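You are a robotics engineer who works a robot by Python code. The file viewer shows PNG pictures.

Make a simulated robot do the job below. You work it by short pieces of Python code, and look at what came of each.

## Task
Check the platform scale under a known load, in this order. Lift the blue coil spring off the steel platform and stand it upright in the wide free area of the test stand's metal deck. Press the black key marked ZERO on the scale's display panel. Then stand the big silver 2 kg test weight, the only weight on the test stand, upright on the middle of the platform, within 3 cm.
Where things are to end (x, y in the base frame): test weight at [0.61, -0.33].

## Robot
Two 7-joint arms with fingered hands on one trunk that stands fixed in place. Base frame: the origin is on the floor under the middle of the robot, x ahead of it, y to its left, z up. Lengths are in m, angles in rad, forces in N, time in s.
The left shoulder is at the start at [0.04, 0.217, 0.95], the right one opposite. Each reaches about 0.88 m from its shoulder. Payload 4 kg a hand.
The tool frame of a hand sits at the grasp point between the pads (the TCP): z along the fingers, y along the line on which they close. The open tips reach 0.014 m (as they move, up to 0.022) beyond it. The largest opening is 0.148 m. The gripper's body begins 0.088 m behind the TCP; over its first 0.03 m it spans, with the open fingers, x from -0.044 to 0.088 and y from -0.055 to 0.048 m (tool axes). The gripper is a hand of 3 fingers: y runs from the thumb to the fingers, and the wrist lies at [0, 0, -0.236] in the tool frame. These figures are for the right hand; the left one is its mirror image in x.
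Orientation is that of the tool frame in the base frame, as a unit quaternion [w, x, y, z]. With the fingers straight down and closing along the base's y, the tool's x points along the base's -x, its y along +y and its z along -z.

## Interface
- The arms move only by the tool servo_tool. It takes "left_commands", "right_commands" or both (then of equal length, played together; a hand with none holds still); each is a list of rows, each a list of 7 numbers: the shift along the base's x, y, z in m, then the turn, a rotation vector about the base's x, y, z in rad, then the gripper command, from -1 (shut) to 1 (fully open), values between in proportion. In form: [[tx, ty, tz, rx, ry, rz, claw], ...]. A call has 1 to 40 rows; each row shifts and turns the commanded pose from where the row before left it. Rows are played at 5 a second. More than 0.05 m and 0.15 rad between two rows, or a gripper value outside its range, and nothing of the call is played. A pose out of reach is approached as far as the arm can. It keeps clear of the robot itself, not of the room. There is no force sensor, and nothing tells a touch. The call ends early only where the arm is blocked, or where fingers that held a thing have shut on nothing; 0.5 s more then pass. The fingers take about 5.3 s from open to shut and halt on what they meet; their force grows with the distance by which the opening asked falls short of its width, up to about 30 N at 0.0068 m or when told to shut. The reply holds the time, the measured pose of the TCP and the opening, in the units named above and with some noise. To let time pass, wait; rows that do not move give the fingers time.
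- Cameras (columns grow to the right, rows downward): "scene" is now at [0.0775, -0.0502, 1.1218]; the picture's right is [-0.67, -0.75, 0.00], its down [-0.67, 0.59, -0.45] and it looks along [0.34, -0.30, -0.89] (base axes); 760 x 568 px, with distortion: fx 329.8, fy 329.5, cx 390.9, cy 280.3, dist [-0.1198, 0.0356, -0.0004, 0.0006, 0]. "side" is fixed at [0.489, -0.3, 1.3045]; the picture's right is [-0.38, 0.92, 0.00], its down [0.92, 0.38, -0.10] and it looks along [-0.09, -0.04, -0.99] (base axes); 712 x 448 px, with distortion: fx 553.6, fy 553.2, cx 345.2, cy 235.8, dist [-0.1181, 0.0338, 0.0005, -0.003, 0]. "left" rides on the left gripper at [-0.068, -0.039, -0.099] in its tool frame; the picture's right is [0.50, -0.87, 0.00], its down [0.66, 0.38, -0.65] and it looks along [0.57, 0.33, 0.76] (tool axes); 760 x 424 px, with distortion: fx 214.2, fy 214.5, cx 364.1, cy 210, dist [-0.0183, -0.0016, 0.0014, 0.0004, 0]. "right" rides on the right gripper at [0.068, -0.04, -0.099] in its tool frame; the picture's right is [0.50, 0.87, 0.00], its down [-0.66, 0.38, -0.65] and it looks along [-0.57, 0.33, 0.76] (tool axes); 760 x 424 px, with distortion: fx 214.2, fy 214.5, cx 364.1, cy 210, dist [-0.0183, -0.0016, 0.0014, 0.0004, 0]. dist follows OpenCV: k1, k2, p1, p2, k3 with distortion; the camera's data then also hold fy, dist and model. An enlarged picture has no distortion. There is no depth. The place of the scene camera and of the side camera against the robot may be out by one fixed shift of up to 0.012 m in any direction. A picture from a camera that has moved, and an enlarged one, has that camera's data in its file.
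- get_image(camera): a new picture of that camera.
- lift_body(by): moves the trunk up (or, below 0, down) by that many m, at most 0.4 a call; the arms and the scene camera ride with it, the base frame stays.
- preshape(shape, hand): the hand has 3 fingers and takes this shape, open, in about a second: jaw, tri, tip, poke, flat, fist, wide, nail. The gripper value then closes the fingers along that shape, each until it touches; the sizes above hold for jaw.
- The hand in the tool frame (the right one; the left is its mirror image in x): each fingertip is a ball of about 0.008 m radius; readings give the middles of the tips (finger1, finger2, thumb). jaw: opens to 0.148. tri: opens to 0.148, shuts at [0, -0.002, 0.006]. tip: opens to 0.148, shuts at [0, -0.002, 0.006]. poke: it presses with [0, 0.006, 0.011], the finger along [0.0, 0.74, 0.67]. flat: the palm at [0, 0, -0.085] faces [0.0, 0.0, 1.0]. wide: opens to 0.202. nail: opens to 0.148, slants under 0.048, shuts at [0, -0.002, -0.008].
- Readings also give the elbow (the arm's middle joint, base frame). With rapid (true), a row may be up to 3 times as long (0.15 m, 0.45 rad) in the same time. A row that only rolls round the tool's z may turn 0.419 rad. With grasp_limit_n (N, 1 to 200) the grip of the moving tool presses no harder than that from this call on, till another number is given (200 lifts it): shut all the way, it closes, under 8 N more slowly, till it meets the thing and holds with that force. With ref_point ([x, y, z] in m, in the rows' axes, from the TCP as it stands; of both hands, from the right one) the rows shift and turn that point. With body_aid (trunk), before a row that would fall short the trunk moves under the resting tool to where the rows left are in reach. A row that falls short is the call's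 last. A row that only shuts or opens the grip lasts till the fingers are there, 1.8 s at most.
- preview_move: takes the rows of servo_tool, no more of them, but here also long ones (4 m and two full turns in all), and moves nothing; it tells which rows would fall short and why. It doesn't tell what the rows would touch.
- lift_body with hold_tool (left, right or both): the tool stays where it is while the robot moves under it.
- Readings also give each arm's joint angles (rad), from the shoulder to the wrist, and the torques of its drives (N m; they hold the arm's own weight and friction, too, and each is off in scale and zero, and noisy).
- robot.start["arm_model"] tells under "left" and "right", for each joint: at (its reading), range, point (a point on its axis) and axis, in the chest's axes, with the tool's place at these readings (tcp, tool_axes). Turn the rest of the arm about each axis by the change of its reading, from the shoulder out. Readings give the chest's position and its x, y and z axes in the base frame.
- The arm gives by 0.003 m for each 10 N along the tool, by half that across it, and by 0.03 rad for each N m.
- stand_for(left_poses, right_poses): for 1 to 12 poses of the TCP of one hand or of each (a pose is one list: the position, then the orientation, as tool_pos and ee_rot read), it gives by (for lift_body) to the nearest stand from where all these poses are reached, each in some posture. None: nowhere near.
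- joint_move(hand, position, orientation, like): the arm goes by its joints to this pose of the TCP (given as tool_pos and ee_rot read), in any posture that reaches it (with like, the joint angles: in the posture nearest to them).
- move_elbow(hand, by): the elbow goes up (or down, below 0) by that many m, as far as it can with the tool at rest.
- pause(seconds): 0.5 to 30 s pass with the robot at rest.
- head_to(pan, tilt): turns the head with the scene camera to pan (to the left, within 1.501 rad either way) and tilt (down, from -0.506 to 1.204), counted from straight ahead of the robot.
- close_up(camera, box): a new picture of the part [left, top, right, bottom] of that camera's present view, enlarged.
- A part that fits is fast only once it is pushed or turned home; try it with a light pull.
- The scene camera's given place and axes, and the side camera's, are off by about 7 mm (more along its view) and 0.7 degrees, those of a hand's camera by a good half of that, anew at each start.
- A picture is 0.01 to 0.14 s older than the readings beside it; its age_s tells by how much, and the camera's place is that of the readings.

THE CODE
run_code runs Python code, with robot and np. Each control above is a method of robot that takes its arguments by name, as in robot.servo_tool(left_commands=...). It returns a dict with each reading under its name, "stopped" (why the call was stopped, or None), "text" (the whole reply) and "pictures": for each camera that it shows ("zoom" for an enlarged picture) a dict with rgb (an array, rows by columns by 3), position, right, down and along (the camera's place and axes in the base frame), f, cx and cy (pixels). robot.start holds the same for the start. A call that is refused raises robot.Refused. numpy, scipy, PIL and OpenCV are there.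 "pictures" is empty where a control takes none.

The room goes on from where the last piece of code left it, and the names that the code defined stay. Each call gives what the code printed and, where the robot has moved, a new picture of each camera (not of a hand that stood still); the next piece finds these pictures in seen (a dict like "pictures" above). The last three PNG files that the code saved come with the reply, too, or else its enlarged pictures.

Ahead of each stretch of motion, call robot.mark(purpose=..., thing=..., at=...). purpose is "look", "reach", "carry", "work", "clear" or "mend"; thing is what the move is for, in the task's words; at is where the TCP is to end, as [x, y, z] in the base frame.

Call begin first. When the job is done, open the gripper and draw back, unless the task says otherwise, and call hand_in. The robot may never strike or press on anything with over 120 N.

Request:
begin()

```text
The code runs in /workdir/runs/start0.
time: 0.0
left_tool_pos: [0.3089, -0.0516, 0.5099]
left_ee_rot: [0.0, -0.001, 1.0, 0.001]
left_finger_gap: 0.1478
left_shape: jaw
left_fingertips: [[-0.0715, 0.0405, 0.0066], [0.0701, 0.0411, 0.0055], [0.0002, -0.0828, 0.0058]]
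left_joint angles: [1.358, 0.005, -2.059, 1.904, -2.363, 1.417, 0.052]
left_joint torques: [14.44, -1.09, 6.03, 1.88, 0.0, 0.1, -0.16]
left_elbow: [0.3944, 0.193, 0.8617]
right_tool_pos: [0.2097, -0.3192, 0.5303]
right_ee_rot: [0.0, -0.001, 1.0, 0.0]
right_finger_gap: 0.1478
right_shape: jaw
right_fingertips: [[0.0712, 0.0414, 0.0053], [-0.0711, 0.0415, 0.0056], [0.0003, -0.0822, 0.0061]]
right_joint angles: [0.267, 1.293, -1.011, 2.517, 1.321, -1.686, 0.129]
right_joint torques: [3.27, 10.86, 4.61, 4.48, 0.03, 0.05, -0.08]
right_elbow: [0.0897, -0.5618, 0.8337]
trunk travel left (down, up): [-0.12, 0.385]
chest position: [0.0026, -0.0016, 0.9495]
chest axes: [[1.0, 0.0002, -0.0031], [-0.0002, 1.0, 0.002], [0.0031, -0.002, 1.0]]
head pan, tilt: [-0.728, 1.1]
at 0 s; pictures: scene, right, left, side
```

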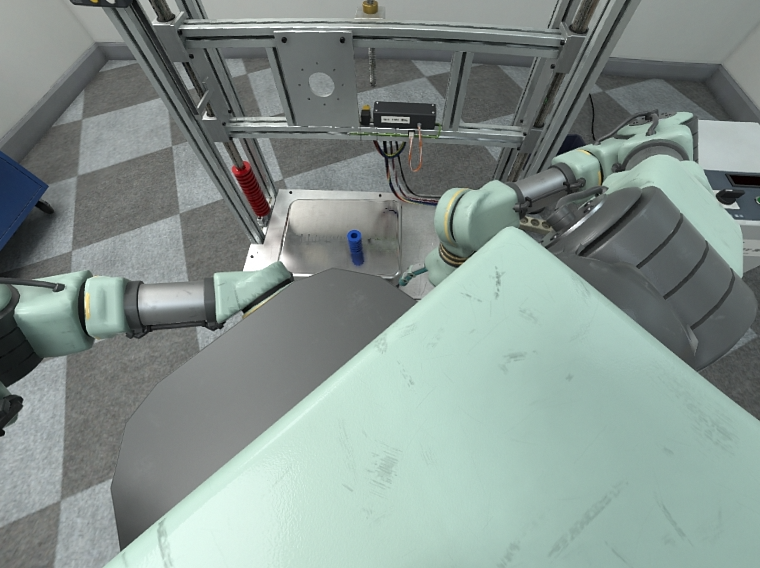

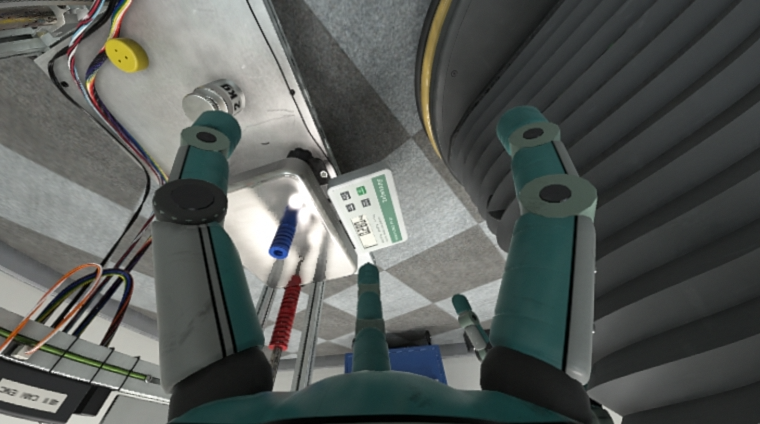

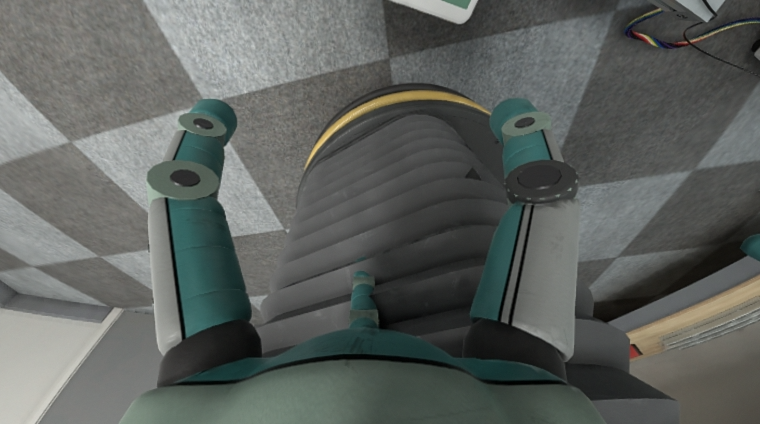

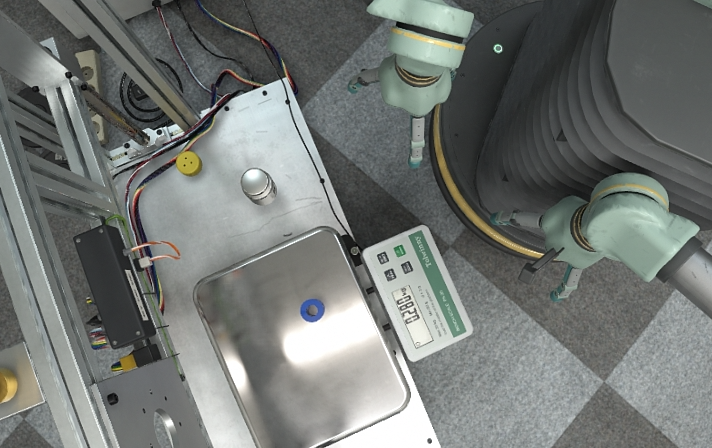

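```python
import numpy as np, cv2, json
from PIL import Image
S=robot.start
print(S.keys())
for k,v in S['pictures'].items():
    print(k,{a:b for a,b in v.items() if a!='rgb'}, v['rgb'].shape)
print(S['arm_model'])
z1=robot.close_up(camera='side',box=[350,215,490,370])
z2=robot.close_up(camera='side',box=[150,80,350,260])
z3=robot.close_up(camera='side',box=[180,215,430,448])
print(z1['text'])
for z in (z1,z2,z3):
    print({a:b for a,b in z['pictures']['zoom'].items() if a!='rgb'}, z['pictures']['zoom']['rgb'].shape)
```

```text
dict_keys(['stopped', 'text', 'time', 'left_tool_pos', 'left_ee_rot', 'left_finger_gap', 'left_shape', 'left_fingertips', 'left_joint angles', 'left_joint torques', 'left_elbow', 'right_tool_pos', 'right_ee_rot', 'right_finger_gap', 'right_shape', 'right_fingertips', 'right_joint angles', 'right_joint torques', 'right_elbow', 'trunk travel left (down, up)', 'chest position', 'chest axes', 'head pan, tilt', 'pictures', 'arm_model'])
scene {'position': array([ 0.0775, -0.0502,  1.1218]), 'right': array([-6.650e-01, -7.469e-01,  6.000e-04]), 'down': array([-0.667 ,  0.5935, -0.4503]), 'along': array([ 0.336 , -0.2998, -0.8929]), 'f': 329.8, 'cx': 390.9, 'cy': 280.3, 'fy': 329.5, 'dist': array([-0.1198,  0.0356, -0.0004,  0.0006,  0.    ]), 'model': 'radial', 'age_s': 0.043} (568, 760, 3)
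right {'position': array([ 0.1429, -0.3594,  0.6291]), 'right': array([-0.5013,  0.8653,  0.0024]), 'down': array([0.6556, 0.3781, 0.6537]), 'along': array([ 0.5647,  0.3293, -0.7568]), 'f': 214.2, 'cx': 364.1, 'cy': 210.0, 'fy': 214.5, 'dist': array([-0.0183, -0.0016,  0.0014,  0.0004,  0.    ]), 'model': 'radial', 'age_s': 0.038} (424, 760, 3)
left {'position': array([ 0.3768, -0.0898,  0.6098]), 'right': array([-4.999e-01, -8.660e-01,  3.000e-04]), 'down': array([-0.6543,  0.3779,  0.655 ]), 'along': array([-0.5674,  0.3273, -0.7556]), 'f': 214.2, 'cx': 364.1, 'cy': 210.0, 'fy': 214.5, 'dist': array([-0.0183, -0.0016,  0.0014,  0.0004,  0.    ]), 'model': 'radial', 'age_s': 0.021} (424, 760, 3)
side {'position': array([ 0.489 , -0.3   ,  1.3045]), 'right': array([-0.3817,  0.9243,  0.    ]), 'down': array([ 0.9197,  0.3798, -0.0998]), 'along': array([-0.0922, -0.0381, -0.995 ]), 'f': 553.6, 'cx': 345.2, 'cy': 235.8, 'fy': 553.2, 'dist': array([-0.1181,  0.0338,  0.0005, -0.003 ,  0.    ]), 'model': 'radial', 'age_s': 0.017} (448, 712, 3)
{'left': {'at': [1.35804, 0.00489, -2.05914, 1.9045, -2.36352, 1.41756, 0.05219], 'range': [[-1.15192, 2.96706], [-0.40143, 2.56563], [-2.56563, 2.56563], [0.03491, 2.51327], [-2.86234, 2.86234], [-2.86234, 2.86234], [-3.00197, 3.00197]], 'point': [[0.037, 0.1483, 0.0006], [0.037, 0.2184, 0.0005], [0.1442, 0.2189, -0.0223], [0.3915, 0.1935, -0.0892], [0.382, 0.1106, -0.1321], [0.3048, -0.0475, -0.201], [0.3051, -0.0476, -0.256]], 'axis': [[0.0, -1.0, 0.002], [0.208, 0.0019, 0.9781], [-0.9781, -0.0045, 0.208], [-0.186, 0.4675, -0.8642], [0.4086, 0.8367, 0.3646], [0.8622, -0.0433, 0.5048], [-0.0052, 0.0026, 1.0]], 'slides': [False, False, False, False, False, False, False], 'tcp': [0.306, -0.0481, -0.4366], 'tool_axes': [[-1.0, -0.0006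, -0.0052], [-0.0006, 1.0, -0.0026], [0.0052, -0.0026, -1.0]]}, 'right': {'at': [0.26704, 1.29399, -1.01124, 2.51624, 1.32104, -1.68529, 0.12898], 'range': [[-1.15192, 2.96706], [-0.40143, 2.56563], [-2.56563, 2.56563], [0.03491, 2.51327], [-2.86234, 2.86234], [-2.86234, 2.86234], [-3.00197, 3.00197]], 'point': [[0.037, -0.1445, 0.0012], [0.037, -0.2147, 0.0014], [0.045, -0.3201, -0.0273], [0.0856, -0.5593, -0.1135], [0.1373, -0.4893, -0.1485], [0.2068, -0.3164, -0.1797], [0.2071, -0.3166, -0.2347]], 'axis': [[0.0, -1.0, 0.002], [-0.9637, -0.0005, -0.2669], [0.0729, -0.9625, -0.2614], [0.6804, -0.1436, 0.7186], [0.3678, 0.9151, -0.1653], [0.8614, 0.1108, -0.4957], [0.0056, -0.0032, -1.0]], 'slides': [False, False, False, False, False, False, False], 'tcp': [0.2081, -0.3172, -0.4154], 'tool_axes': [[-1.0, -0.0013, -0.0056], [-0.0013, 1.0, -0.0033], [0.0056, -0.0032, -1.0]]}}
2.85 times; it has an f, cx and cy of its own
{'position': array([ 0.489 , -0.3   ,  1.3045]), 'right': array([-0.3817,  0.9243,  0.    ]), 'down': array([ 0.9197,  0.3798, -0.0998]), 'along': array([-0.0922, -0.0381, -0.995 ]), 'f': 1578.4, 'cx': 138.9, 'cy': 59.9, 'age_s': 0.017} (449, 712, 3)
{'position': array([ 0.489 , -0.3   ,  1.3045]), 'right': array([-0.3817,  0.9243,  0.    ]), 'down': array([ 0.9197,  0.3798, -0.0998]), 'along': array([-0.0922, -0.0381, -0.995 ]), 'f': 1351.7, 'cx': 592.9, 'cy': 389.1, 'age_s': 0.017} (449, 712, 3)
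{'position': array([ 0.489 , -0.3   ,  1.3045]), 'right': array([-0.3817,  0.9243,  0.    ]), 'down': array([ 0.9197,  0.3798, -0.0998]), 'along': array([-0.0922, -0.0381, -0.995 ]), 'f': 1041.2, 'cx': 433.1, 'cy': 39.4, 'age_s': 0.017} (449, 712, 3)
at 0 s; pictures: 002_zoom.png, 003_zoom.png, 004_zoom.png
```

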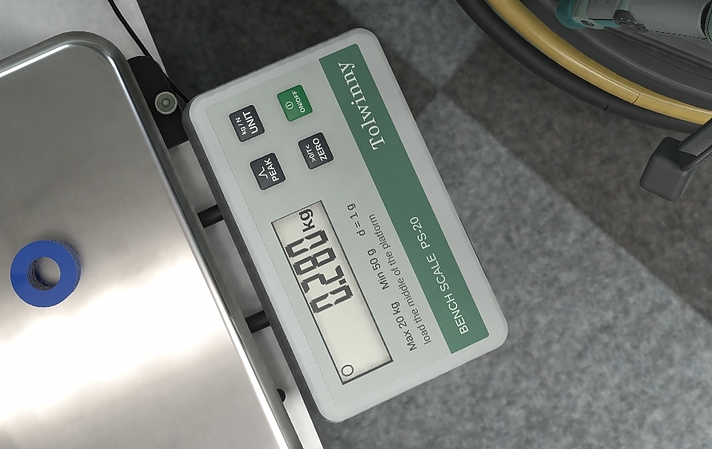

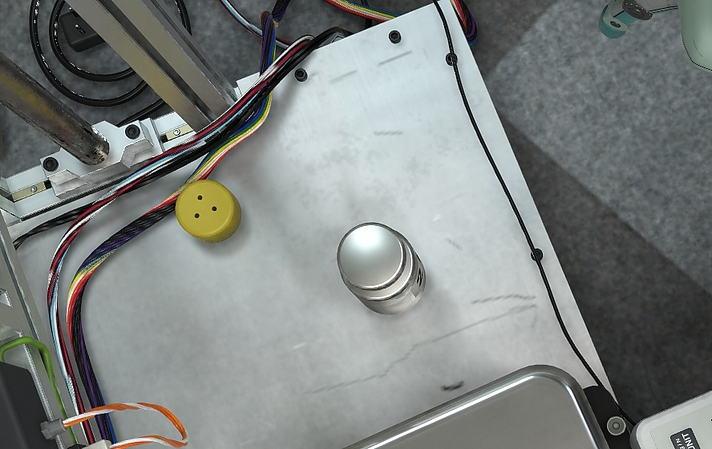

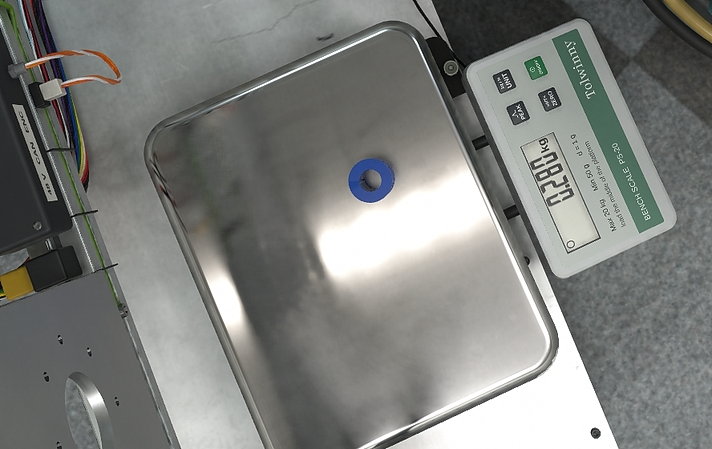

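```python
Z={}
Z['s_panel']=z1['pictures']['zoom'];Z['s_w']=z2['pictures']['zoom'];Z['s_plat']=z3['pictures']['zoom']
def zoom(name,cam,box):
    r=robot.close_up(camera=cam,box=box); Z[name]=r['pictures']['zoom']
    print(name,{a:b for a,b in Z[name].items() if a!='rgb'},Z[name]['rgb'].shape)
    return Z[name]
zoom('r_panel','right',[250,150,420,290])
zoom('r_w','right',[90,20,290,150])
zoom('c_plat','scene',[240,160,460,300])
```

```text
r_panel {'position': array([ 0.1429, -0.3594,  0.6291]), 'right': array([-0.5013,  0.8653,  0.0024]), 'down': array([0.6556, 0.3781, 0.6537]), 'along': array([ 0.5647,  0.3293, -0.7568]), 'f': 641.1, 'cx': 468.2, 'cy': 181.0, 'age_s': 0.038} (422, 760, 3)
r_w {'position': array([ 0.1429, -0.3594,  0.6291]), 'right': array([-0.5013,  0.8653,  0.0024]), 'down': array([0.6556, 0.3781, 0.6537]), 'along': array([ 0.5647,  0.3293, -0.7568]), 'f': 626.5, 'cx': 919.1, 'cy': 597.8, 'age_s': 0.038} (422, 760, 3)
c_plat {'position': array([ 0.0775, -0.0502,  1.1218]), 'right': array([-6.650e-01, -7.469e-01,  6.000e-04]), 'down': array([-0.667 ,  0.5935, -0.4503]), 'along': array([ 0.336 , -0.2998, -0.8929]), 'f': 1100.3, 'cx': 524.6, 'cy': 459.4, 'age_s': 0.043} (568, 760, 3)
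at 0 s; pictures: 005_zoom.png, 006_zoom.png, 007_zoom.png
```

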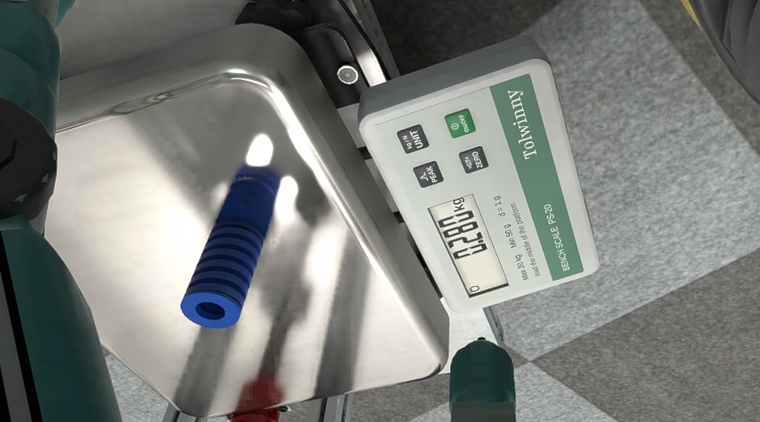

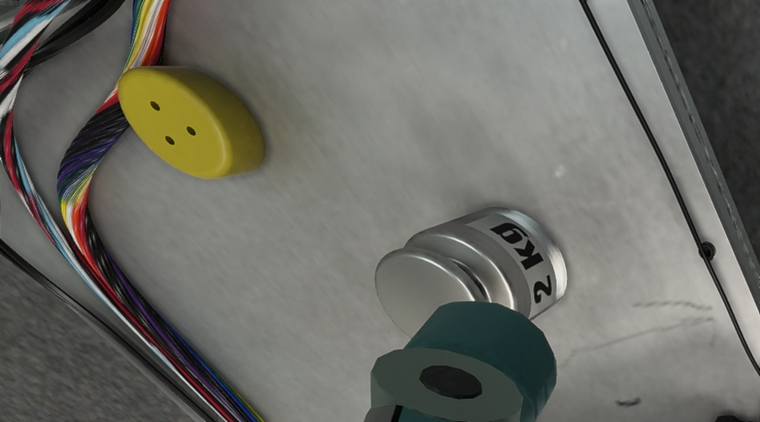

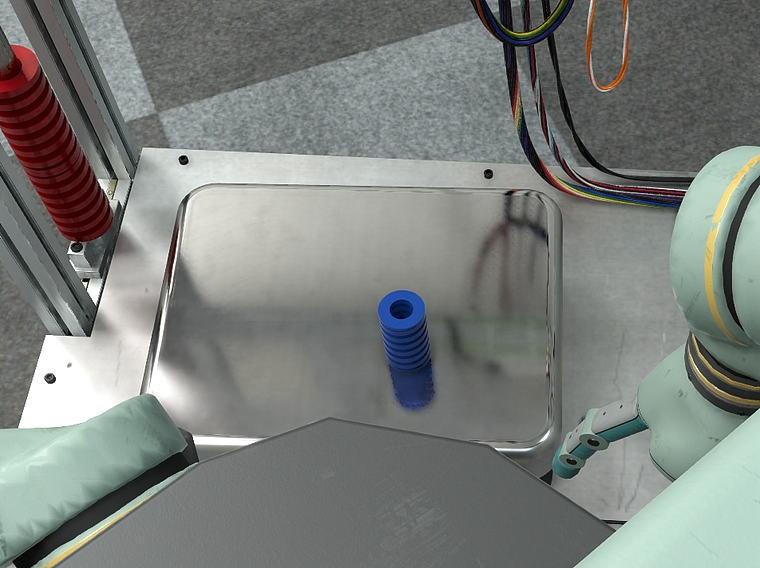

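```python
def ray(c,u,v):
    if 'dist' in c:
        K=np.array([[c['f'],0,c['cx']],[0,c.get('fy',c['f']),c['cy']],[0,0,1]])
        x,y=cv2.undistortPointsIter(np.array([[[u,v]]],float),K,np.array(c['dist']),None,None,(3,100,1e-9))[0,0]
    else:
        x=(u-c['cx'])/c['f']; y=(v-c['cy'])/c['f']
    d=np.array(c['along'])+x*np.array(c['right'])+y*np.array(c['down'])
    return np.array(c['position'],float),d/np.linalg.norm(d)
def tri(*obs):
    A=np.zeros((3,3));b=np.zeros(3);R=[ray(*o) for o in obs]
    for p,d in R:
        M=np.eye(3)-np.outer(d,d);A+=M;b+=M@p
    X=np.linalg.solve(A,b)
    return X.round(4),[round(float(np.linalg.norm(np.cross(X-p,d))),4) for p,d in R]
def onz(c,u,v,z):
    p,d=ray(c,u,v);return (p+d*(z-p[2])/d[2]).round(4)
def proj(c,X):
    q=np.array(X,float)-c['position'];x,y,z=q@c['right'],q@c['down'],q@c['along']
    x/=z;y/=z
    if 'dist' in c:
        k1,k2,p1,p2,k3=c['dist'];r2=x*x+y*y;k=1+k1*r2+k2*r2*r2
        x,y=x*k+2*p1*x*y+p2*(r2+2*x*x),y*k+p1*(r2+2*y*y)+2*p2*x*y
    return np.array([c['cx']+c['f']*x,c['cy']+c.get('fy',c['f'])*y])
print('spring top',tri((Z['s_panel'],44,273),(Z['r_panel'],210,310),(Z['c_plat'],401.5,310)))
print(tri((Z['s_panel'],44,273),(Z['r_panel'],210,310)),tri((Z['s_panel'],44,273),(Z['c_plat'],401.5,310)),tri((Z['r_panel'],210,310),(Z['c_plat'],401.5,310)))
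for n,a,b in [('zero',(316,150.5),(473.5,159)),('on',(294.5,103),(460,123)),('unit',(247,124),(412.5,139.5)),('peak',(268,171),(428.5,174.5)),('lcd0',(348,369),(475,289)),('lcd c1',(273,220),(429,208)),('lcd c2',(321,201),(470,194)),('lcd c3',(392,360),(508,285)),('lcd c4',(344,384),(469,297)),('level',(165.5,102),(347.5,74)),('green1',(319,59),(490,86)),('green2',(357,44),(529,74)),('green3',(488,335),(583,273)),('green4',(451,353),(553,284))]:
    print(n,tri((Z['s_panel'],*a),(Z['r_panel'],*b)))
print('wtop',tri((Z['s_w'],371,255),(Z['r_w'],425,297)))
print('yellow',tri((Z['s_w'],203,207),(Z['r_w'],171,125)))
print('clip',tri((Z['s_w'],537,255),(Z['r_w'],707,250)))
zoom('s_w2','side',[230,160,290,215]);zoom('r_w2','right',[175,70,255,135]);zoom('s_key','side',[370,235,425,290])
```

```text
spring top (array([ 0.5434, -0.3337,  0.3477]), [0.0069, 0.0018, 0.007])
(array([ 0.5406, -0.3371,  0.3523]), [0.0029, 0.0029]) (array([ 0.5448, -0.3348,  0.3405]), [0.0066, 0.0066]) (array([ 0.5486, -0.3311,  0.3437]), [0.0034, 0.0034])
zero (array([ 0.4019, -0.2063,  0.2551]), [0.0022, 0.0022])
on (array([ 0.3781, -0.2313,  0.2552]), [0.0022, 0.0022])
unit (array([ 0.4038, -0.2557,  0.2612]), [0.002, 0.002])
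peak (array([ 0.4271, -0.2309,  0.2616]), [0.0024, 0.0024])
lcd0 (array([ 0.526 , -0.1334,  0.2602]), [0.0035, 0.0035])
lcd c1 (array([ 0.4556, -0.2157,  0.2638]), [0.0027, 0.0027])
lcd c2 (array([ 0.4319, -0.1914,  0.2571]), [0.0018, 0.0018])
lcd c3 (array([ 0.5096, -0.1087,  0.2573]), [0.0033, 0.0033])
lcd c4 (array([ 0.5361, -0.1331,  0.2621]), [0.0029, 0.0029])
level (array([ 0.4075, -0.3117,  0.2125]), [0.0019, 0.0019])
green1 (array([ 0.3437, -0.2269,  0.2499]), [0.0021, 0.0021])
green2 (array([ 0.324 , -0.207 ,  0.2461]), [0.0018, 0.0018])
green3 (array([ 0.47  , -0.0546,  0.2498]), [0.0036, 0.0036])
green4 (array([ 0.4903, -0.074 ,  0.2557]), [0.0038, 0.0038])
wtop (array([ 0.3615, -0.5402,  0.2658]), [0.0003, 0.0003])
yellow (array([ 0.3707, -0.6987,  0.2013]), [0.0014, 0.0014])
clip (array([ 0.2955, -0.4312,  0.1675]), [0.0003, 0.0003])
s_w2 {'position': array([ 0.489 , -0.3   ,  1.3045]), 'right': array([-0.3817,  0.9243,  0.    ]), 'down': array([ 0.9197,  0.3798, -0.0998]), 'along': array([-0.0922, -0.0381, -0.995 ]), 'f': 4480.4, 'cx': 1047.9, 'cy': 617.5, 'age_s': 0.017} (449, 712, 3)
r_w2 {'position': array([ 0.1429, -0.3594,  0.6291]), 'right': array([-0.5013,  0.8653,  0.0024]), 'down': array([0.6556, 0.3781, 0.6537]), 'along': array([ 0.5647,  0.3293, -0.7568]), 'f': 1314.6, 'cx': 1315.8, 'cy': 885.7, 'age_s': 0.038} (422, 760, 3)
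s_key {'position': array([ 0.489 , -0.3   ,  1.3045]), 'right': array([-0.3817,  0.9243,  0.    ]), 'down': array([ 0.9197,  0.3798, -0.0998]), 'along': array([-0.0922, -0.0381, -0.995 ]), 'f': 4495.2, 'cx': -70.5, 'cy': 6.6, 'age_s': 0.017} (449, 712, 3)
at 0 s; pictures: 008_zoom.png, 009_zoom.png, 010_zoom.png
```

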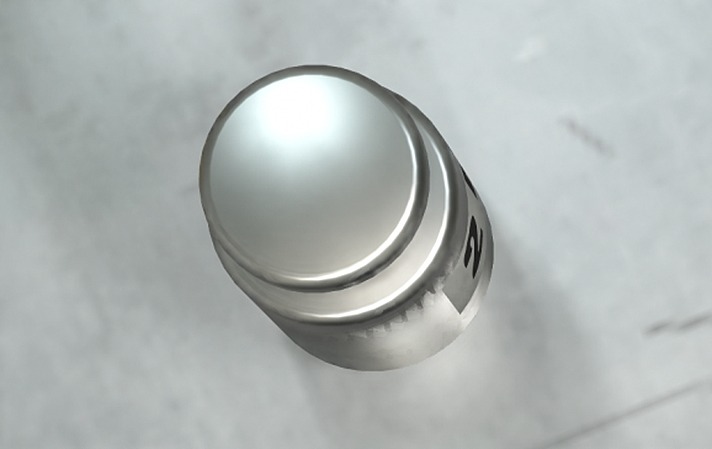

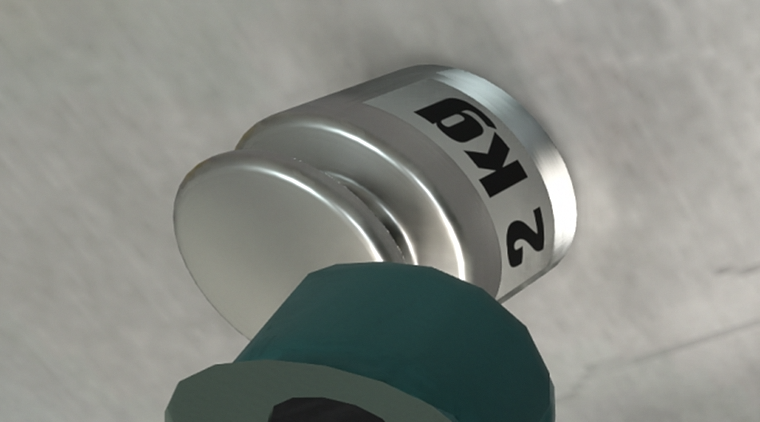

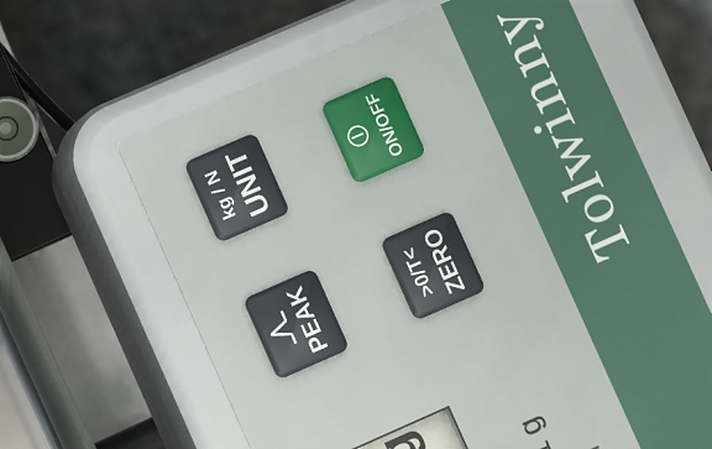

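```python
from scipy.spatial.transform import Rotation as Rot
def Rq(q): return Rot.from_quat([q[1],q[2],q[3],q[0]])
def qR(R): 
    q=R.as_quat(); return [q[3],q[0],q[1],q[2]]
def tips(r,h): return np.array(r[h+'_tool_pos'])+Rq(r[h+'_ee_rot']).apply(np.array(r[h+'_fingertips']))
def draw(c,pts,fn,sc=1,col=(255,0,0)):
    im=np.ascontiguousarray(c['rgb']).copy()
    if sc!=1: im=cv2.resize(im,None,fx=sc,fy=sc,interpolation=cv2.INTER_CUBIC)
    for X in pts:
        u,v=(proj(c,X)+.5)*sc-.5
        if abs(u)<5000 and abs(v)<5000: cv2.circle(im,(int(round(u)),int(round(v))),2,col,-1)
    Image.fromarray(im).save(fn)
zoom('s_rh','side',[335,50,460,180]);zoom('s_lh','side',[480,195,600,315]);zoom('c_fr','scene',[100,0,660,230])
print(tips(S,'right'),tips(S,'left'))
draw(Z['s_rh'],tips(S,'right'),'a.png');draw(Z['s_lh'],tips(S,'left'),'b.png');draw(Z['c_fr'],tips(S,'right'),'c.png',2)
```

```text
s_rh {'position': array([ 0.489 , -0.3   ,  1.3045]), 'right': array([-0.3817,  0.9243,  0.    ]), 'down': array([ 0.9197,  0.3798, -0.0998]), 'along': array([-0.0922, -0.0381, -0.995 ]), 'f': 1857.7, 'cx': 176.1, 'cy': 636.6, 'age_s': 0.017} (449, 712, 3)
s_lh {'position': array([ 0.489 , -0.3   ,  1.3045]), 'right': array([-0.3817,  0.9243,  0.    ]), 'down': array([ 0.9197,  0.3798, -0.0998]), 'along': array([-0.0922, -0.0381, -0.995 ]), 'f': 2010.0, 'cx': -368.7, 'cy': 152.6, 'age_s': 0.017} (449, 712, 3)
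c_fr {'position': array([ 0.0775, -0.0502,  1.1218]), 'right': array([-6.650e-01, -7.469e-01,  6.000e-04]), 'down': array([-0.667 ,  0.5935, -0.4503]), 'along': array([ 0.336 , -0.2998, -0.8929]), 'f': 403.0, 'cx': 395.4, 'cy': 399.8, 'age_s': 0.043} (568, 760, 3)
[[ 0.13841734 -0.27794248  0.525     ]
 [ 0.28071686 -0.27755788  0.5247    ]
 [ 0.2095644  -0.40140044  0.5242    ]] [[ 0.38031884 -0.01094396  0.50338116]
 [ 0.23871793 -0.01062936  0.50448207]
 [ 0.30886559 -0.13438847  0.50393441]]
at 0 s; pictures: a.png, b.png, c.png
```

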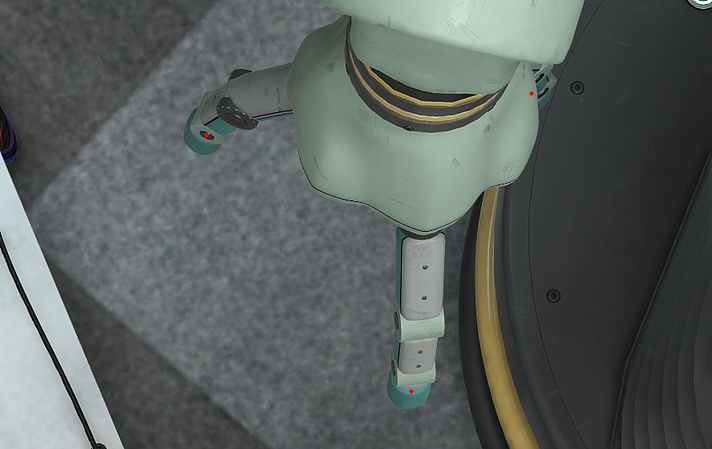

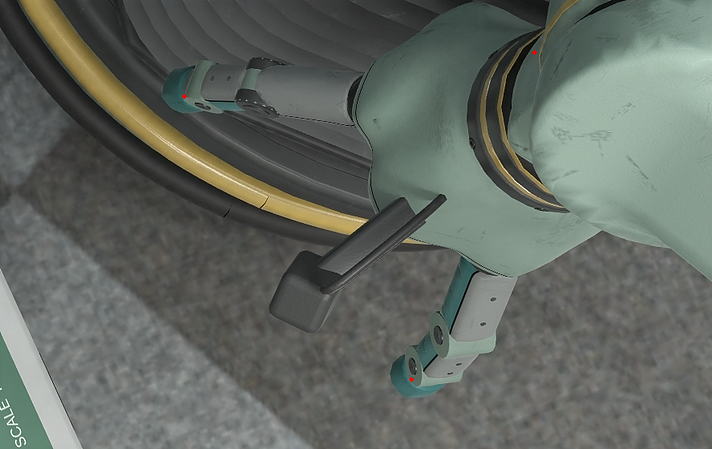

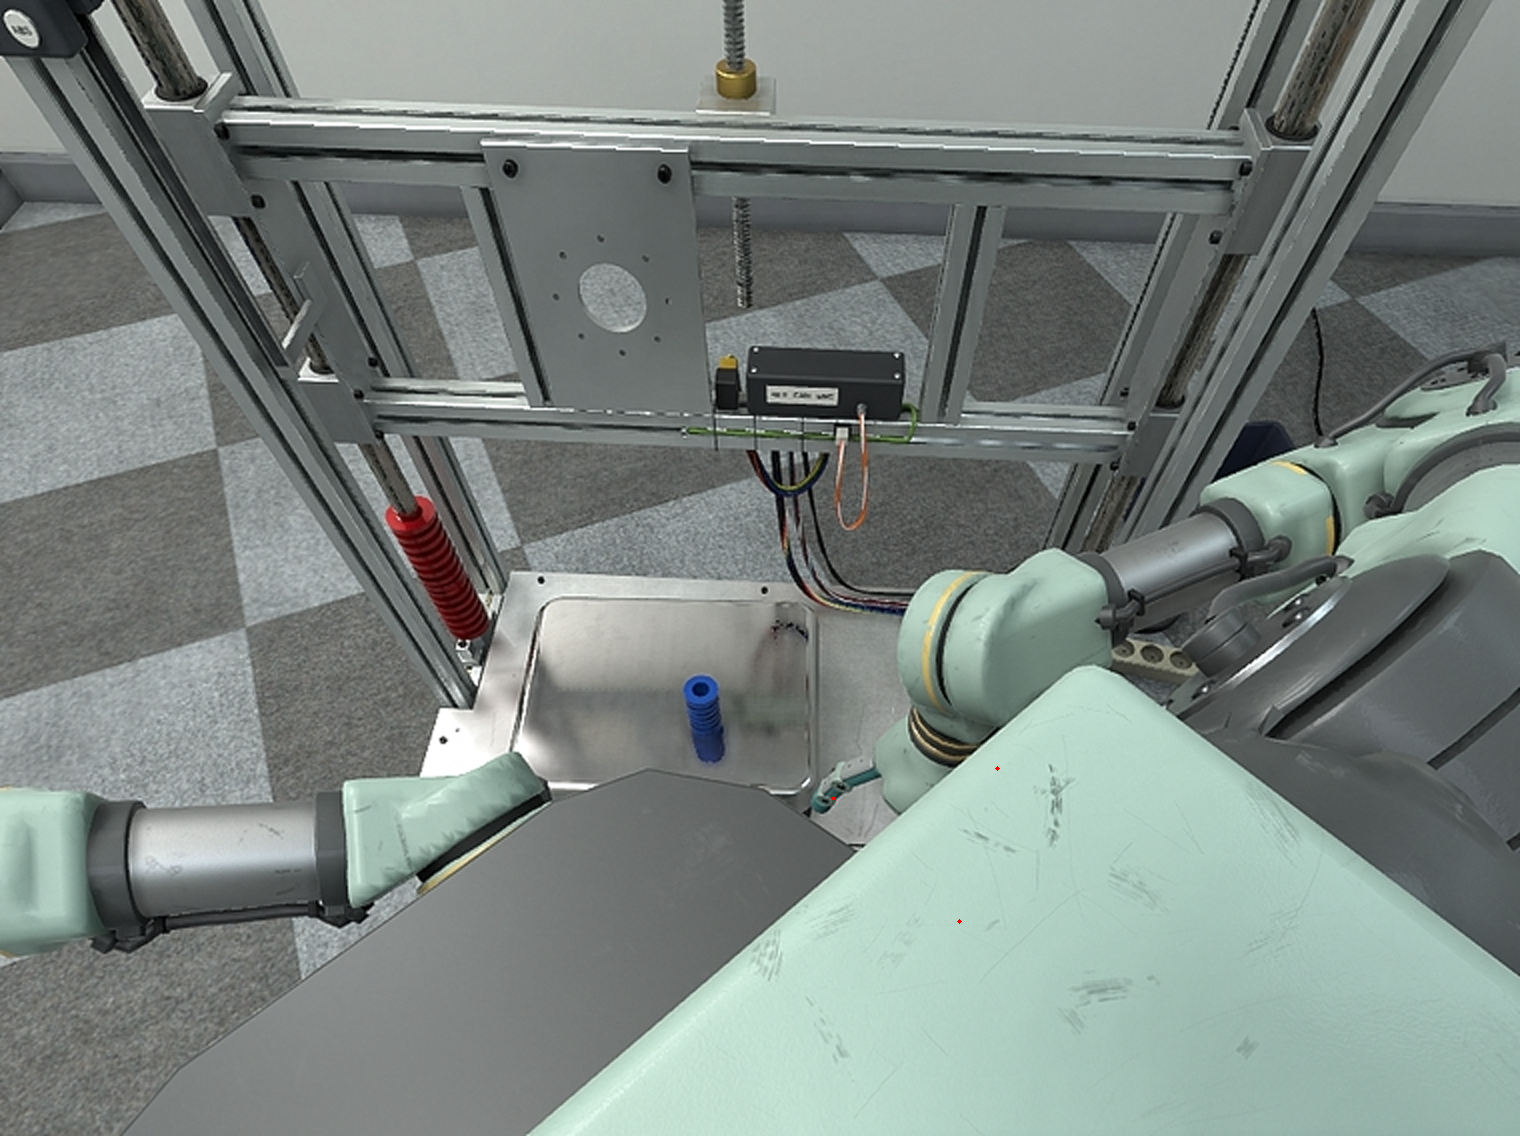

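```python
zoom('s_box','side',[40,200,220,448]);zoom('c_box','scene',[290,60,460,190]);zoom('r_box','right',[0,230,200,424])
```

```text
s_box {'position': array([ 0.489 , -0.3   ,  1.3045]), 'right': array([-0.3817,  0.9243,  0.    ]), 'down': array([ 0.9197,  0.3798, -0.0998]), 'along': array([-0.0922, -0.0381, -0.995 ]), 'f': 957.6, 'cx': 701.9, 'cy': 64.1, 'age_s': 0.017} (449, 712, 3)
c_box {'position': array([ 0.0775, -0.0502,  1.1218]), 'right': array([-6.650e-01, -7.469e-01,  6.000e-04]), 'down': array([-0.667 ,  0.5935, -0.4503]), 'along': array([ 0.336 , -0.2998, -0.8929]), 'f': 1308.8, 'cx': 448.3, 'cy': 930.2, 'age_s': 0.043} (568, 760, 3)
r_box {'position': array([ 0.1429, -0.3594,  0.6291]), 'right': array([-0.5013,  0.8653,  0.0024]), 'down': array([0.6556, 0.3781, 0.6537]), 'along': array([ 0.5647,  0.3293, -0.7568]), 'f': 400.0, 'cx': 929.5, 'cy': -37.5, 'age_s': 0.038} (422, 760, 3)
at 0 s; pictures: 014_zoom.png, 015_zoom.png, 016_zoom.png
```

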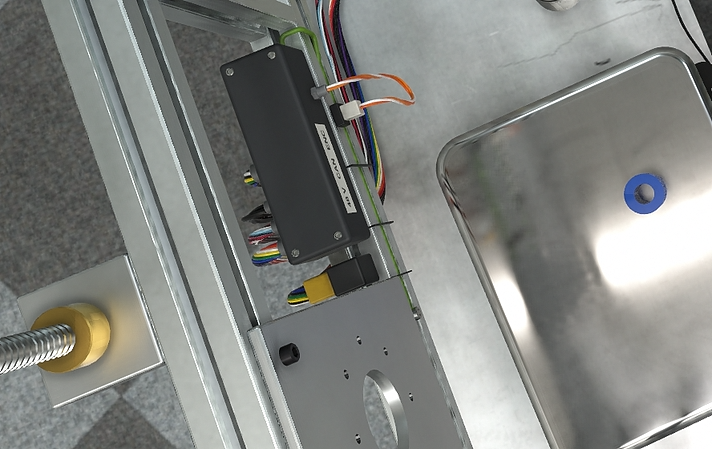

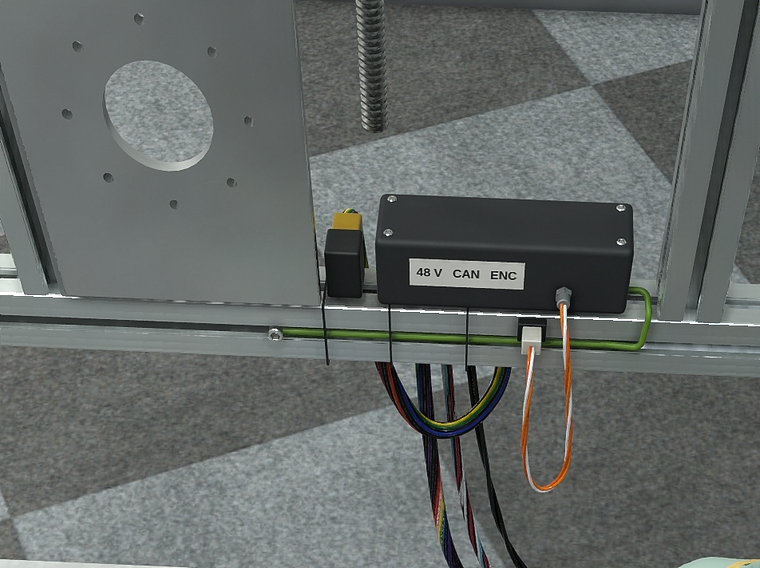

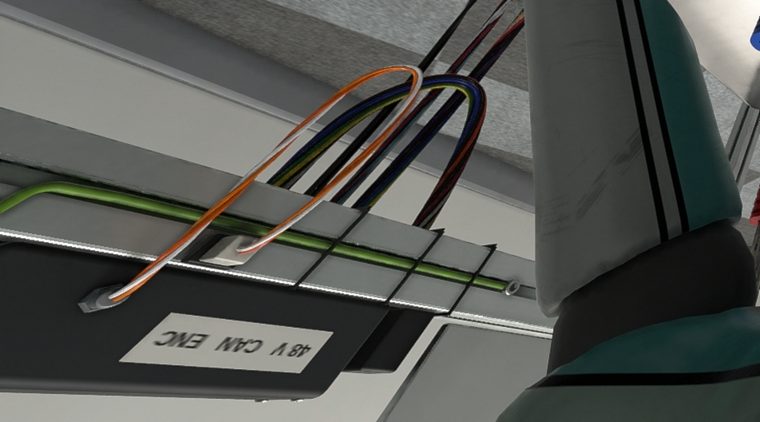

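```python
sb,cb,rb=Z['s_box'],Z['c_box'],Z['r_box']
th=np.arctan2(-0.0546+0.207,0.47-0.324);print(np.degrees(th))
U=np.array([np.cos(th),np.sin(th),0]);V=np.array([np.sin(th),-np.cos(th),0]);O=np.array([0.61,-0.33,0])
def uv(X): X=np.array(X)-O; return np.round([X@U,X@V,X[2]],4)
def W(u,v,z): return O+u*U+v*V+np.array([0,0,z])
F={'gland':((sb,322,92),(cb,563,302),(rb,112,297)),'screw':((sb,417,314),(cb,275,334),(rb,513,289)),'conn':((sb,359,107),(cb,531,349),(rb,241,249)),'lab1':((sb,316,124),(cb,524,263),(rb,119,361)),'lab2':((sb,347,213),(cb,409,258),(rb,301,373)),'loop':((sb,413,100),(cb,544,490),(rb,410,69)),'bscrew':((sb,338,236),(cb,388,232)),'hole':((sb,386,351),(cb,248,120))}
for k,o in F.items():
    X,e=tri(*o);print(k,X,uv(X),e)
print('spring',uv([0.543,-0.335,0.348]),'weight',uv([0.3615,-0.540,0.266]),'zero',uv([0.402,-0.206,0.255]),'yellow',uv([0.3707,-0.6987,0.2013]))
sp=Z['s_plat'];cp=Z['c_plat']
for z in (0.24,0.25,0.26,0.27):
    print(z,[uv(onz(sp,*p,z))[:2] for p in [(280,64),(210,305),(490,186),(460,418)]],[uv(onz(cp,*p,z))[:2] for p in [(562,320),(370,186),(162,300),(490,452)]])
sd=S['pictures']['side']
for p in [(281,81),(350,235),(439,447),(230,97),(130,180),(190,163),(260,130),(200,215),(310,200),(215,120)]:
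    X=onz(sd,*p,0.165);print(p,X,uv(X))
print(uv([0.04,-0.217,0.95]),uv([0.04,0.217,0.95]),uv(S['right_tool_pos']),uv(S['right_elbow']),uv(S['left_tool_pos']))
```

```text
46.22867552801362
gland [ 0.5531 -0.5757  0.5859] [-0.2168  0.1289  0.5859] [0.0077, 0.0079, 0.0021]
screw [ 0.6829 -0.4491  0.552 ] [-0.0356  0.135   0.552 ] [0.0086, 0.0071, 0.0028]
conn [ 0.5548 -0.553   0.5634] [-0.1992  0.1144  0.5634] [0.008, 0.0084, 0.0021]
lab1 [ 0.5745 -0.5622  0.6061] [-0.1922  0.135   0.6061] [0.0076, 0.0078, 0.0017]
lab2 [ 0.6239 -0.5136  0.6061] [-0.123   0.137   0.6061] [0.0086, 0.0077, 0.0023]
loop [ 0.5374 -0.5534  0.4596] [-0.2115  0.1021  0.4596] [0.0026, 0.0067, 0.0044]
bscrew [ 0.6422 -0.5142  0.6092] [-0.1107  0.1507  0.6092] [0.0072, 0.0072]
hole [ 0.6739 -0.4374  0.6913] [-0.0333  0.1204  0.6913] [0.0003, 0.0003]
spring [-0.05   -0.0449  0.348 ] weight [-0.3236 -0.0342  0.266 ] zero [-0.0543 -0.236   0.255 ] yellow [-0.4318  0.0823  0.2013]
0.24 [array([-0.1998,  0.0026]), array([-0.0052,  0.1613]), array([ 1.000e-04, -1.437e-01]), array([ 0.1962, -0.0234])] [array([-0.1809,  0.0173]), array([0.0194, 0.1745]), array([0.2065, 0.0261]), array([-0.1192, -0.1273])]
0.25 [array([-0.1986,  0.0016]), array([-0.0057,  0.1587]), array([-0.0004, -0.1434]), array([ 0.1938, -0.0242])] [array([-0.1808,  0.0105]), array([0.0173, 0.1659]), array([0.2023, 0.0193]), array([-0.1197, -0.1324])]
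0.26 [array([-0.1972,  0.0006]), array([-0.0062,  0.1562]), array([-0.001, -0.143]), array([ 0.1914, -0.025 ])] [array([-0.1806,  0.0038]), array([0.0152, 0.1574]), array([0.1981, 0.0125]), array([-0.1203, -0.1375])]
0.27 [array([-0.196 , -0.0005]), array([-0.0068,  0.1537]), array([-0.0017, -0.1427]), array([ 0.189 , -0.0258])] [array([-0.1804, -0.003 ]), array([0.0131, 0.1488]), array([0.1938, 0.0056]), array([-0.1208, -0.1427])]
(281, 81) [ 0.1264 -0.5989  0.165 ] [-0.5287 -0.1632  0.165 ]
(350, 235) [ 0.3781 -0.3351  0.165 ] [-0.1641 -0.1639  0.165 ]
(439, 447) [ 0.7095 -0.0019  0.165 ] [ 0.3058 -0.1551  0.165 ]
(230, 97) [ 0.2006 -0.6864  0.165 ] [-0.5406 -0.0491  0.165 ]
(130, 180) [ 0.4474 -0.8114  0.165 ] [-0.4601  0.2156  0.165 ]
(190, 163) [ 0.3654 -0.7062  0.165 ] [-0.4409  0.0836  0.165 ]
(260, 130) [ 0.2435 -0.5968  0.165 ] [-0.4462 -0.0801  0.165 ]
(200, 215) [ 0.4587 -0.6407  0.165 ] [-0.329   0.1057  0.165 ]
(310, 200) [ 0.342 -0.44   0.165] [-0.2648 -0.1174  0.165 ]
(215, 120) [ 0.2594 -0.6953  0.165 ] [-5.063e-01 -5.000e-04  1.650e-01]
[-0.3127 -0.4898  0.95  ] [ 7.0e-04 -7.9e-01  9.5e-01] [-0.2691 -0.2965  0.5303] [-0.5273 -0.2154  0.8337] [-0.0073 -0.41    0.5099]
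at 0 s; pictures: none, as the robot has not moved
```

```python
R0=Rq([0,0,1,0])
def Ry(deg): return Rot.from_euler('z',deg,degrees=True)*R0
def pose(p,R): return [float(x) for x in list(p)+qR(R)]
for yaw in (0,-30,30):
    r=robot.stand_for(right_poses=[pose([0.543,-0.335,0.32],Ry(yaw)),pose(W(-0.43,-0.06,0.225),Ry(yaw)),pose([0.3615,-0.54,0.25],Ry(yaw)),pose([0.61,-0.33,0.345],Ry(yaw))])
    print(yaw,r['text'])
for t in (0,15,25):
    RL=Ry(40)*Rot.from_euler('x',t,degrees=True)
    print(t,RL.apply([0,0,1]).round(2),RL.apply([0,.74,.67]).round(2),robot.stand_for(left_poses=[pose([0.402,-0.206,0.26],RL)])['text'])
zoom('r_sp','right',[255,200,315,265]);zoom('c_sp','scene',[330,222,382,272]);zoom('s_sp','side',[285,285,340,335])
```

```text
0 by: None
-30 by: None
30 by: None
0 [ 0.  0. -1.] [-0.48  0.57 -0.67] by: None
15 [ 0.17 -0.2  -0.97] [-0.35  0.41 -0.84] by: None
25 [ 0.27 -0.32 -0.91] [-0.25  0.3  -0.92] by: -0.1
r_sp {'position': array([ 0.1429, -0.3594,  0.6291]), 'right': array([-0.5013,  0.8653,  0.0024]), 'down': array([0.6556, 0.3781, 0.6537]), 'along': array([ 0.5647,  0.3293, -0.7568]), 'f': 1382.5, 'cx': 893.1, 'cy': 65.2, 'age_s': 0.038} (422, 760, 3)
c_sp {'position': array([ 0.0775, -0.0502,  1.1218]), 'right': array([-6.650e-01, -7.469e-01,  6.000e-04]), 'down': array([-0.667 ,  0.5935, -0.4503]), 'along': array([ 0.336 , -0.2998, -0.8929]), 'f': 3707.6, 'cx': 775.2, 'cy': 661.3, 'age_s': 0.043} (568, 760, 3)
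s_sp {'position': array([ 0.489 , -0.3   ,  1.3045]), 'right': array([-0.3817,  0.9243,  0.    ]), 'down': array([ 0.9197,  0.3798, -0.0998]), 'along': array([-0.0922, -0.0381, -0.995 ]), 'f': 4926.8, 'cx': 647.9, 'cy': -438.5, 'age_s': 0.017} (449, 712, 3)
at 0 s; pictures: scene, side, 023_zoom.png, 024_zoom.png, 025_zoom.png
```

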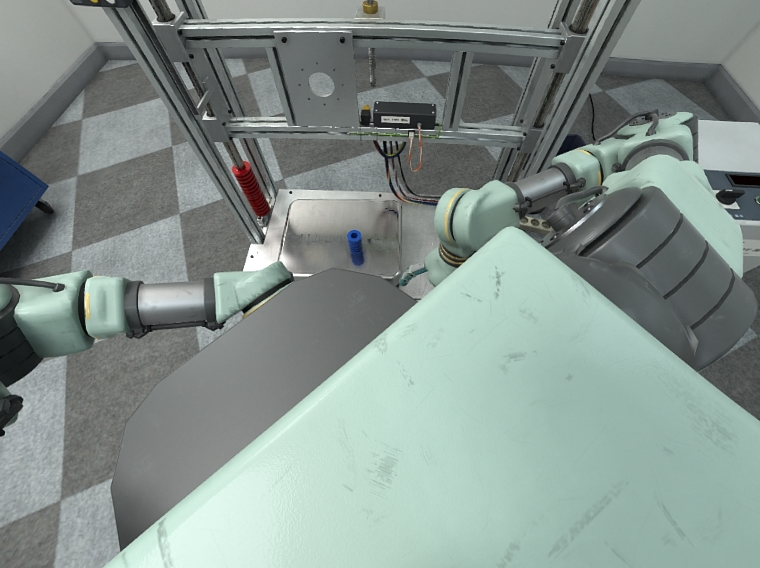

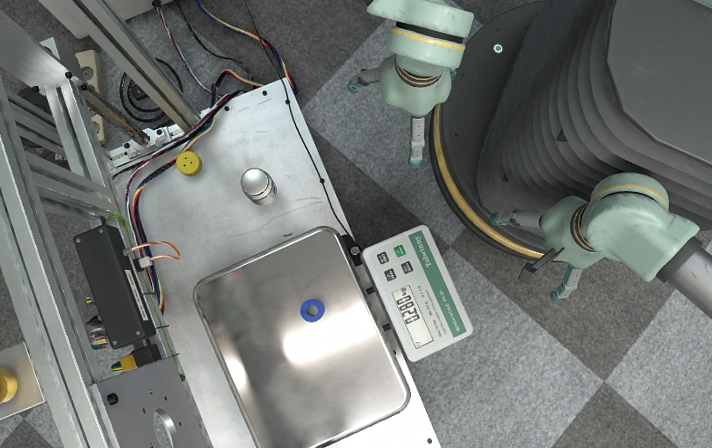

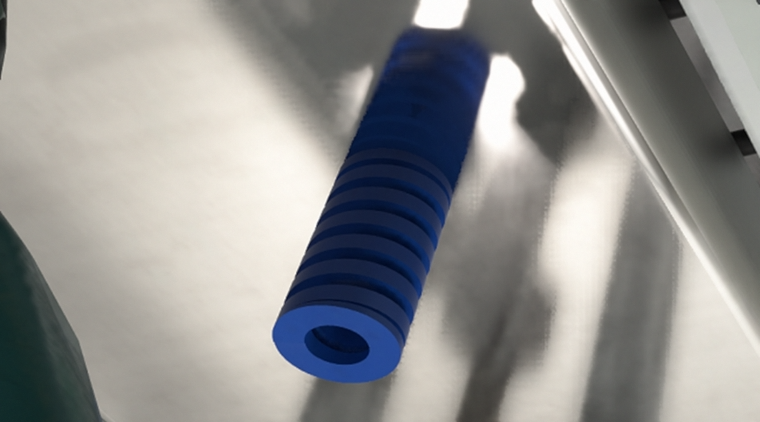

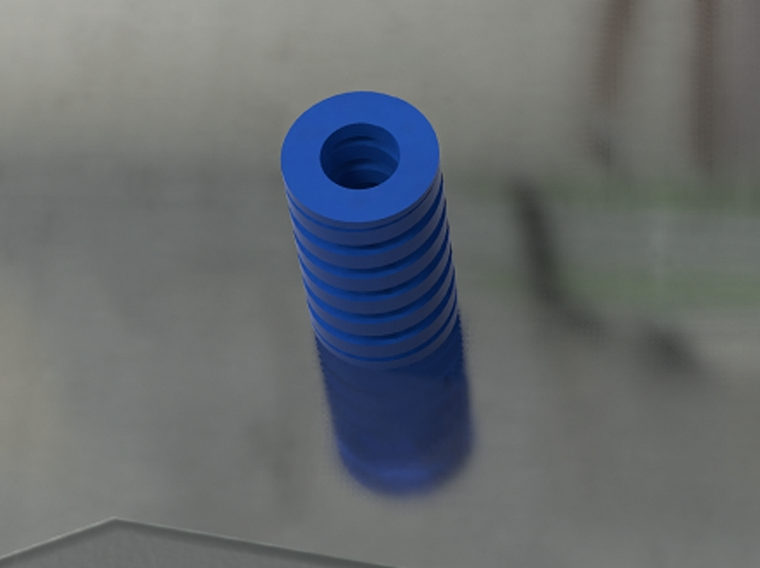

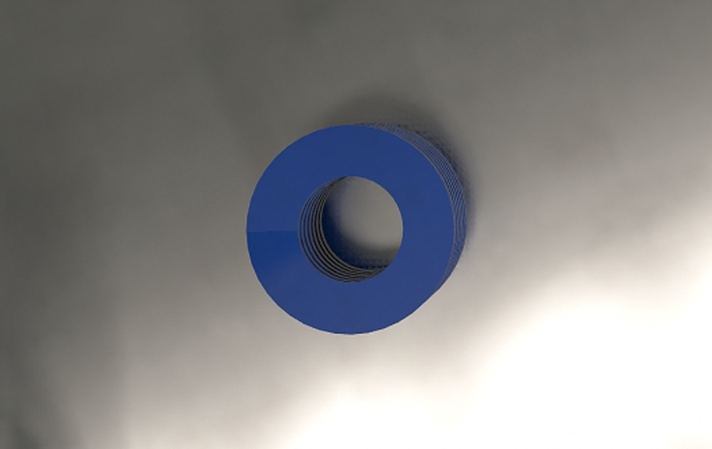

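```python
def lean(p,deg,yaw,sh=(0.04,-0.217)):
    d=np.array([p[0]-sh[0],p[1]-sh[1],0.]);d/=np.linalg.norm(d)
    ax=np.cross([0,0,-1],d)
    return Rot.from_rotvec(ax*np.radians(deg))*Ry(yaw)
P={'spring':[0.543,-0.335,0.32],'put':W(-0.43,-0.06,0.225),'w':[0.3615,-0.54,0.25],'w_low':[0.3615,-0.54,0.22],'goal':[0.61,-0.33,0.345],'goal-1':[0.60,-0.328,0.345],'goal-2':[0.59,-0.326,0.345],'goal_low':[0.61,-0.33,0.315]}
for k,p in P.items():
    print(k,np.round(p,3),[(t,robot.stand_for(right_poses=[pose(p,lean(p,t,0))])['by']) for t in (0,3,6,10,15,25)])
```

```text
spring [ 0.543 -0.335  0.32 ] [(0, -0.1), (3, -0.1), (6, -0.1), (10, -0.1), (15, -0.1), (25, -0.1)]
put [ 0.269 -0.599  0.225] [(0, -0.1), (3, -0.1), (6, -0.1), (10, -0.1), (15, -0.1), (25, -0.1)]
w [ 0.362 -0.54   0.25 ] [(0, -0.1), (3, -0.1), (6, -0.1), (10, -0.1), (15, -0.1), (25, -0.1)]
w_low [ 0.362 -0.54   0.22 ] [(0, -0.1), (3, -0.1), (6, -0.1), (10, -0.1), (15, -0.1), (25, -0.1)]
goal [ 0.61  -0.33   0.345] [(0, None), (3, None), (6, None), (10, -0.1), (15, -0.1), (25, -0.1)]
goal-1 [ 0.6   -0.328  0.345] [(0, None), (3, None), (6, -0.1), (10, -0.1), (15, -0.1), (25, -0.1)]
goal-2 [ 0.59  -0.326  0.345] [(0, None), (3, -0.1), (6, -0.1), (10, -0.1), (15, -0.1), (25, -0.1)]
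goal_low [ 0.61  -0.33   0.315] [(0, None), (3, None), (6, None), (10, None), (15, -0.1), (25, -0.1)]
at 0 s; pictures: scene, side
```

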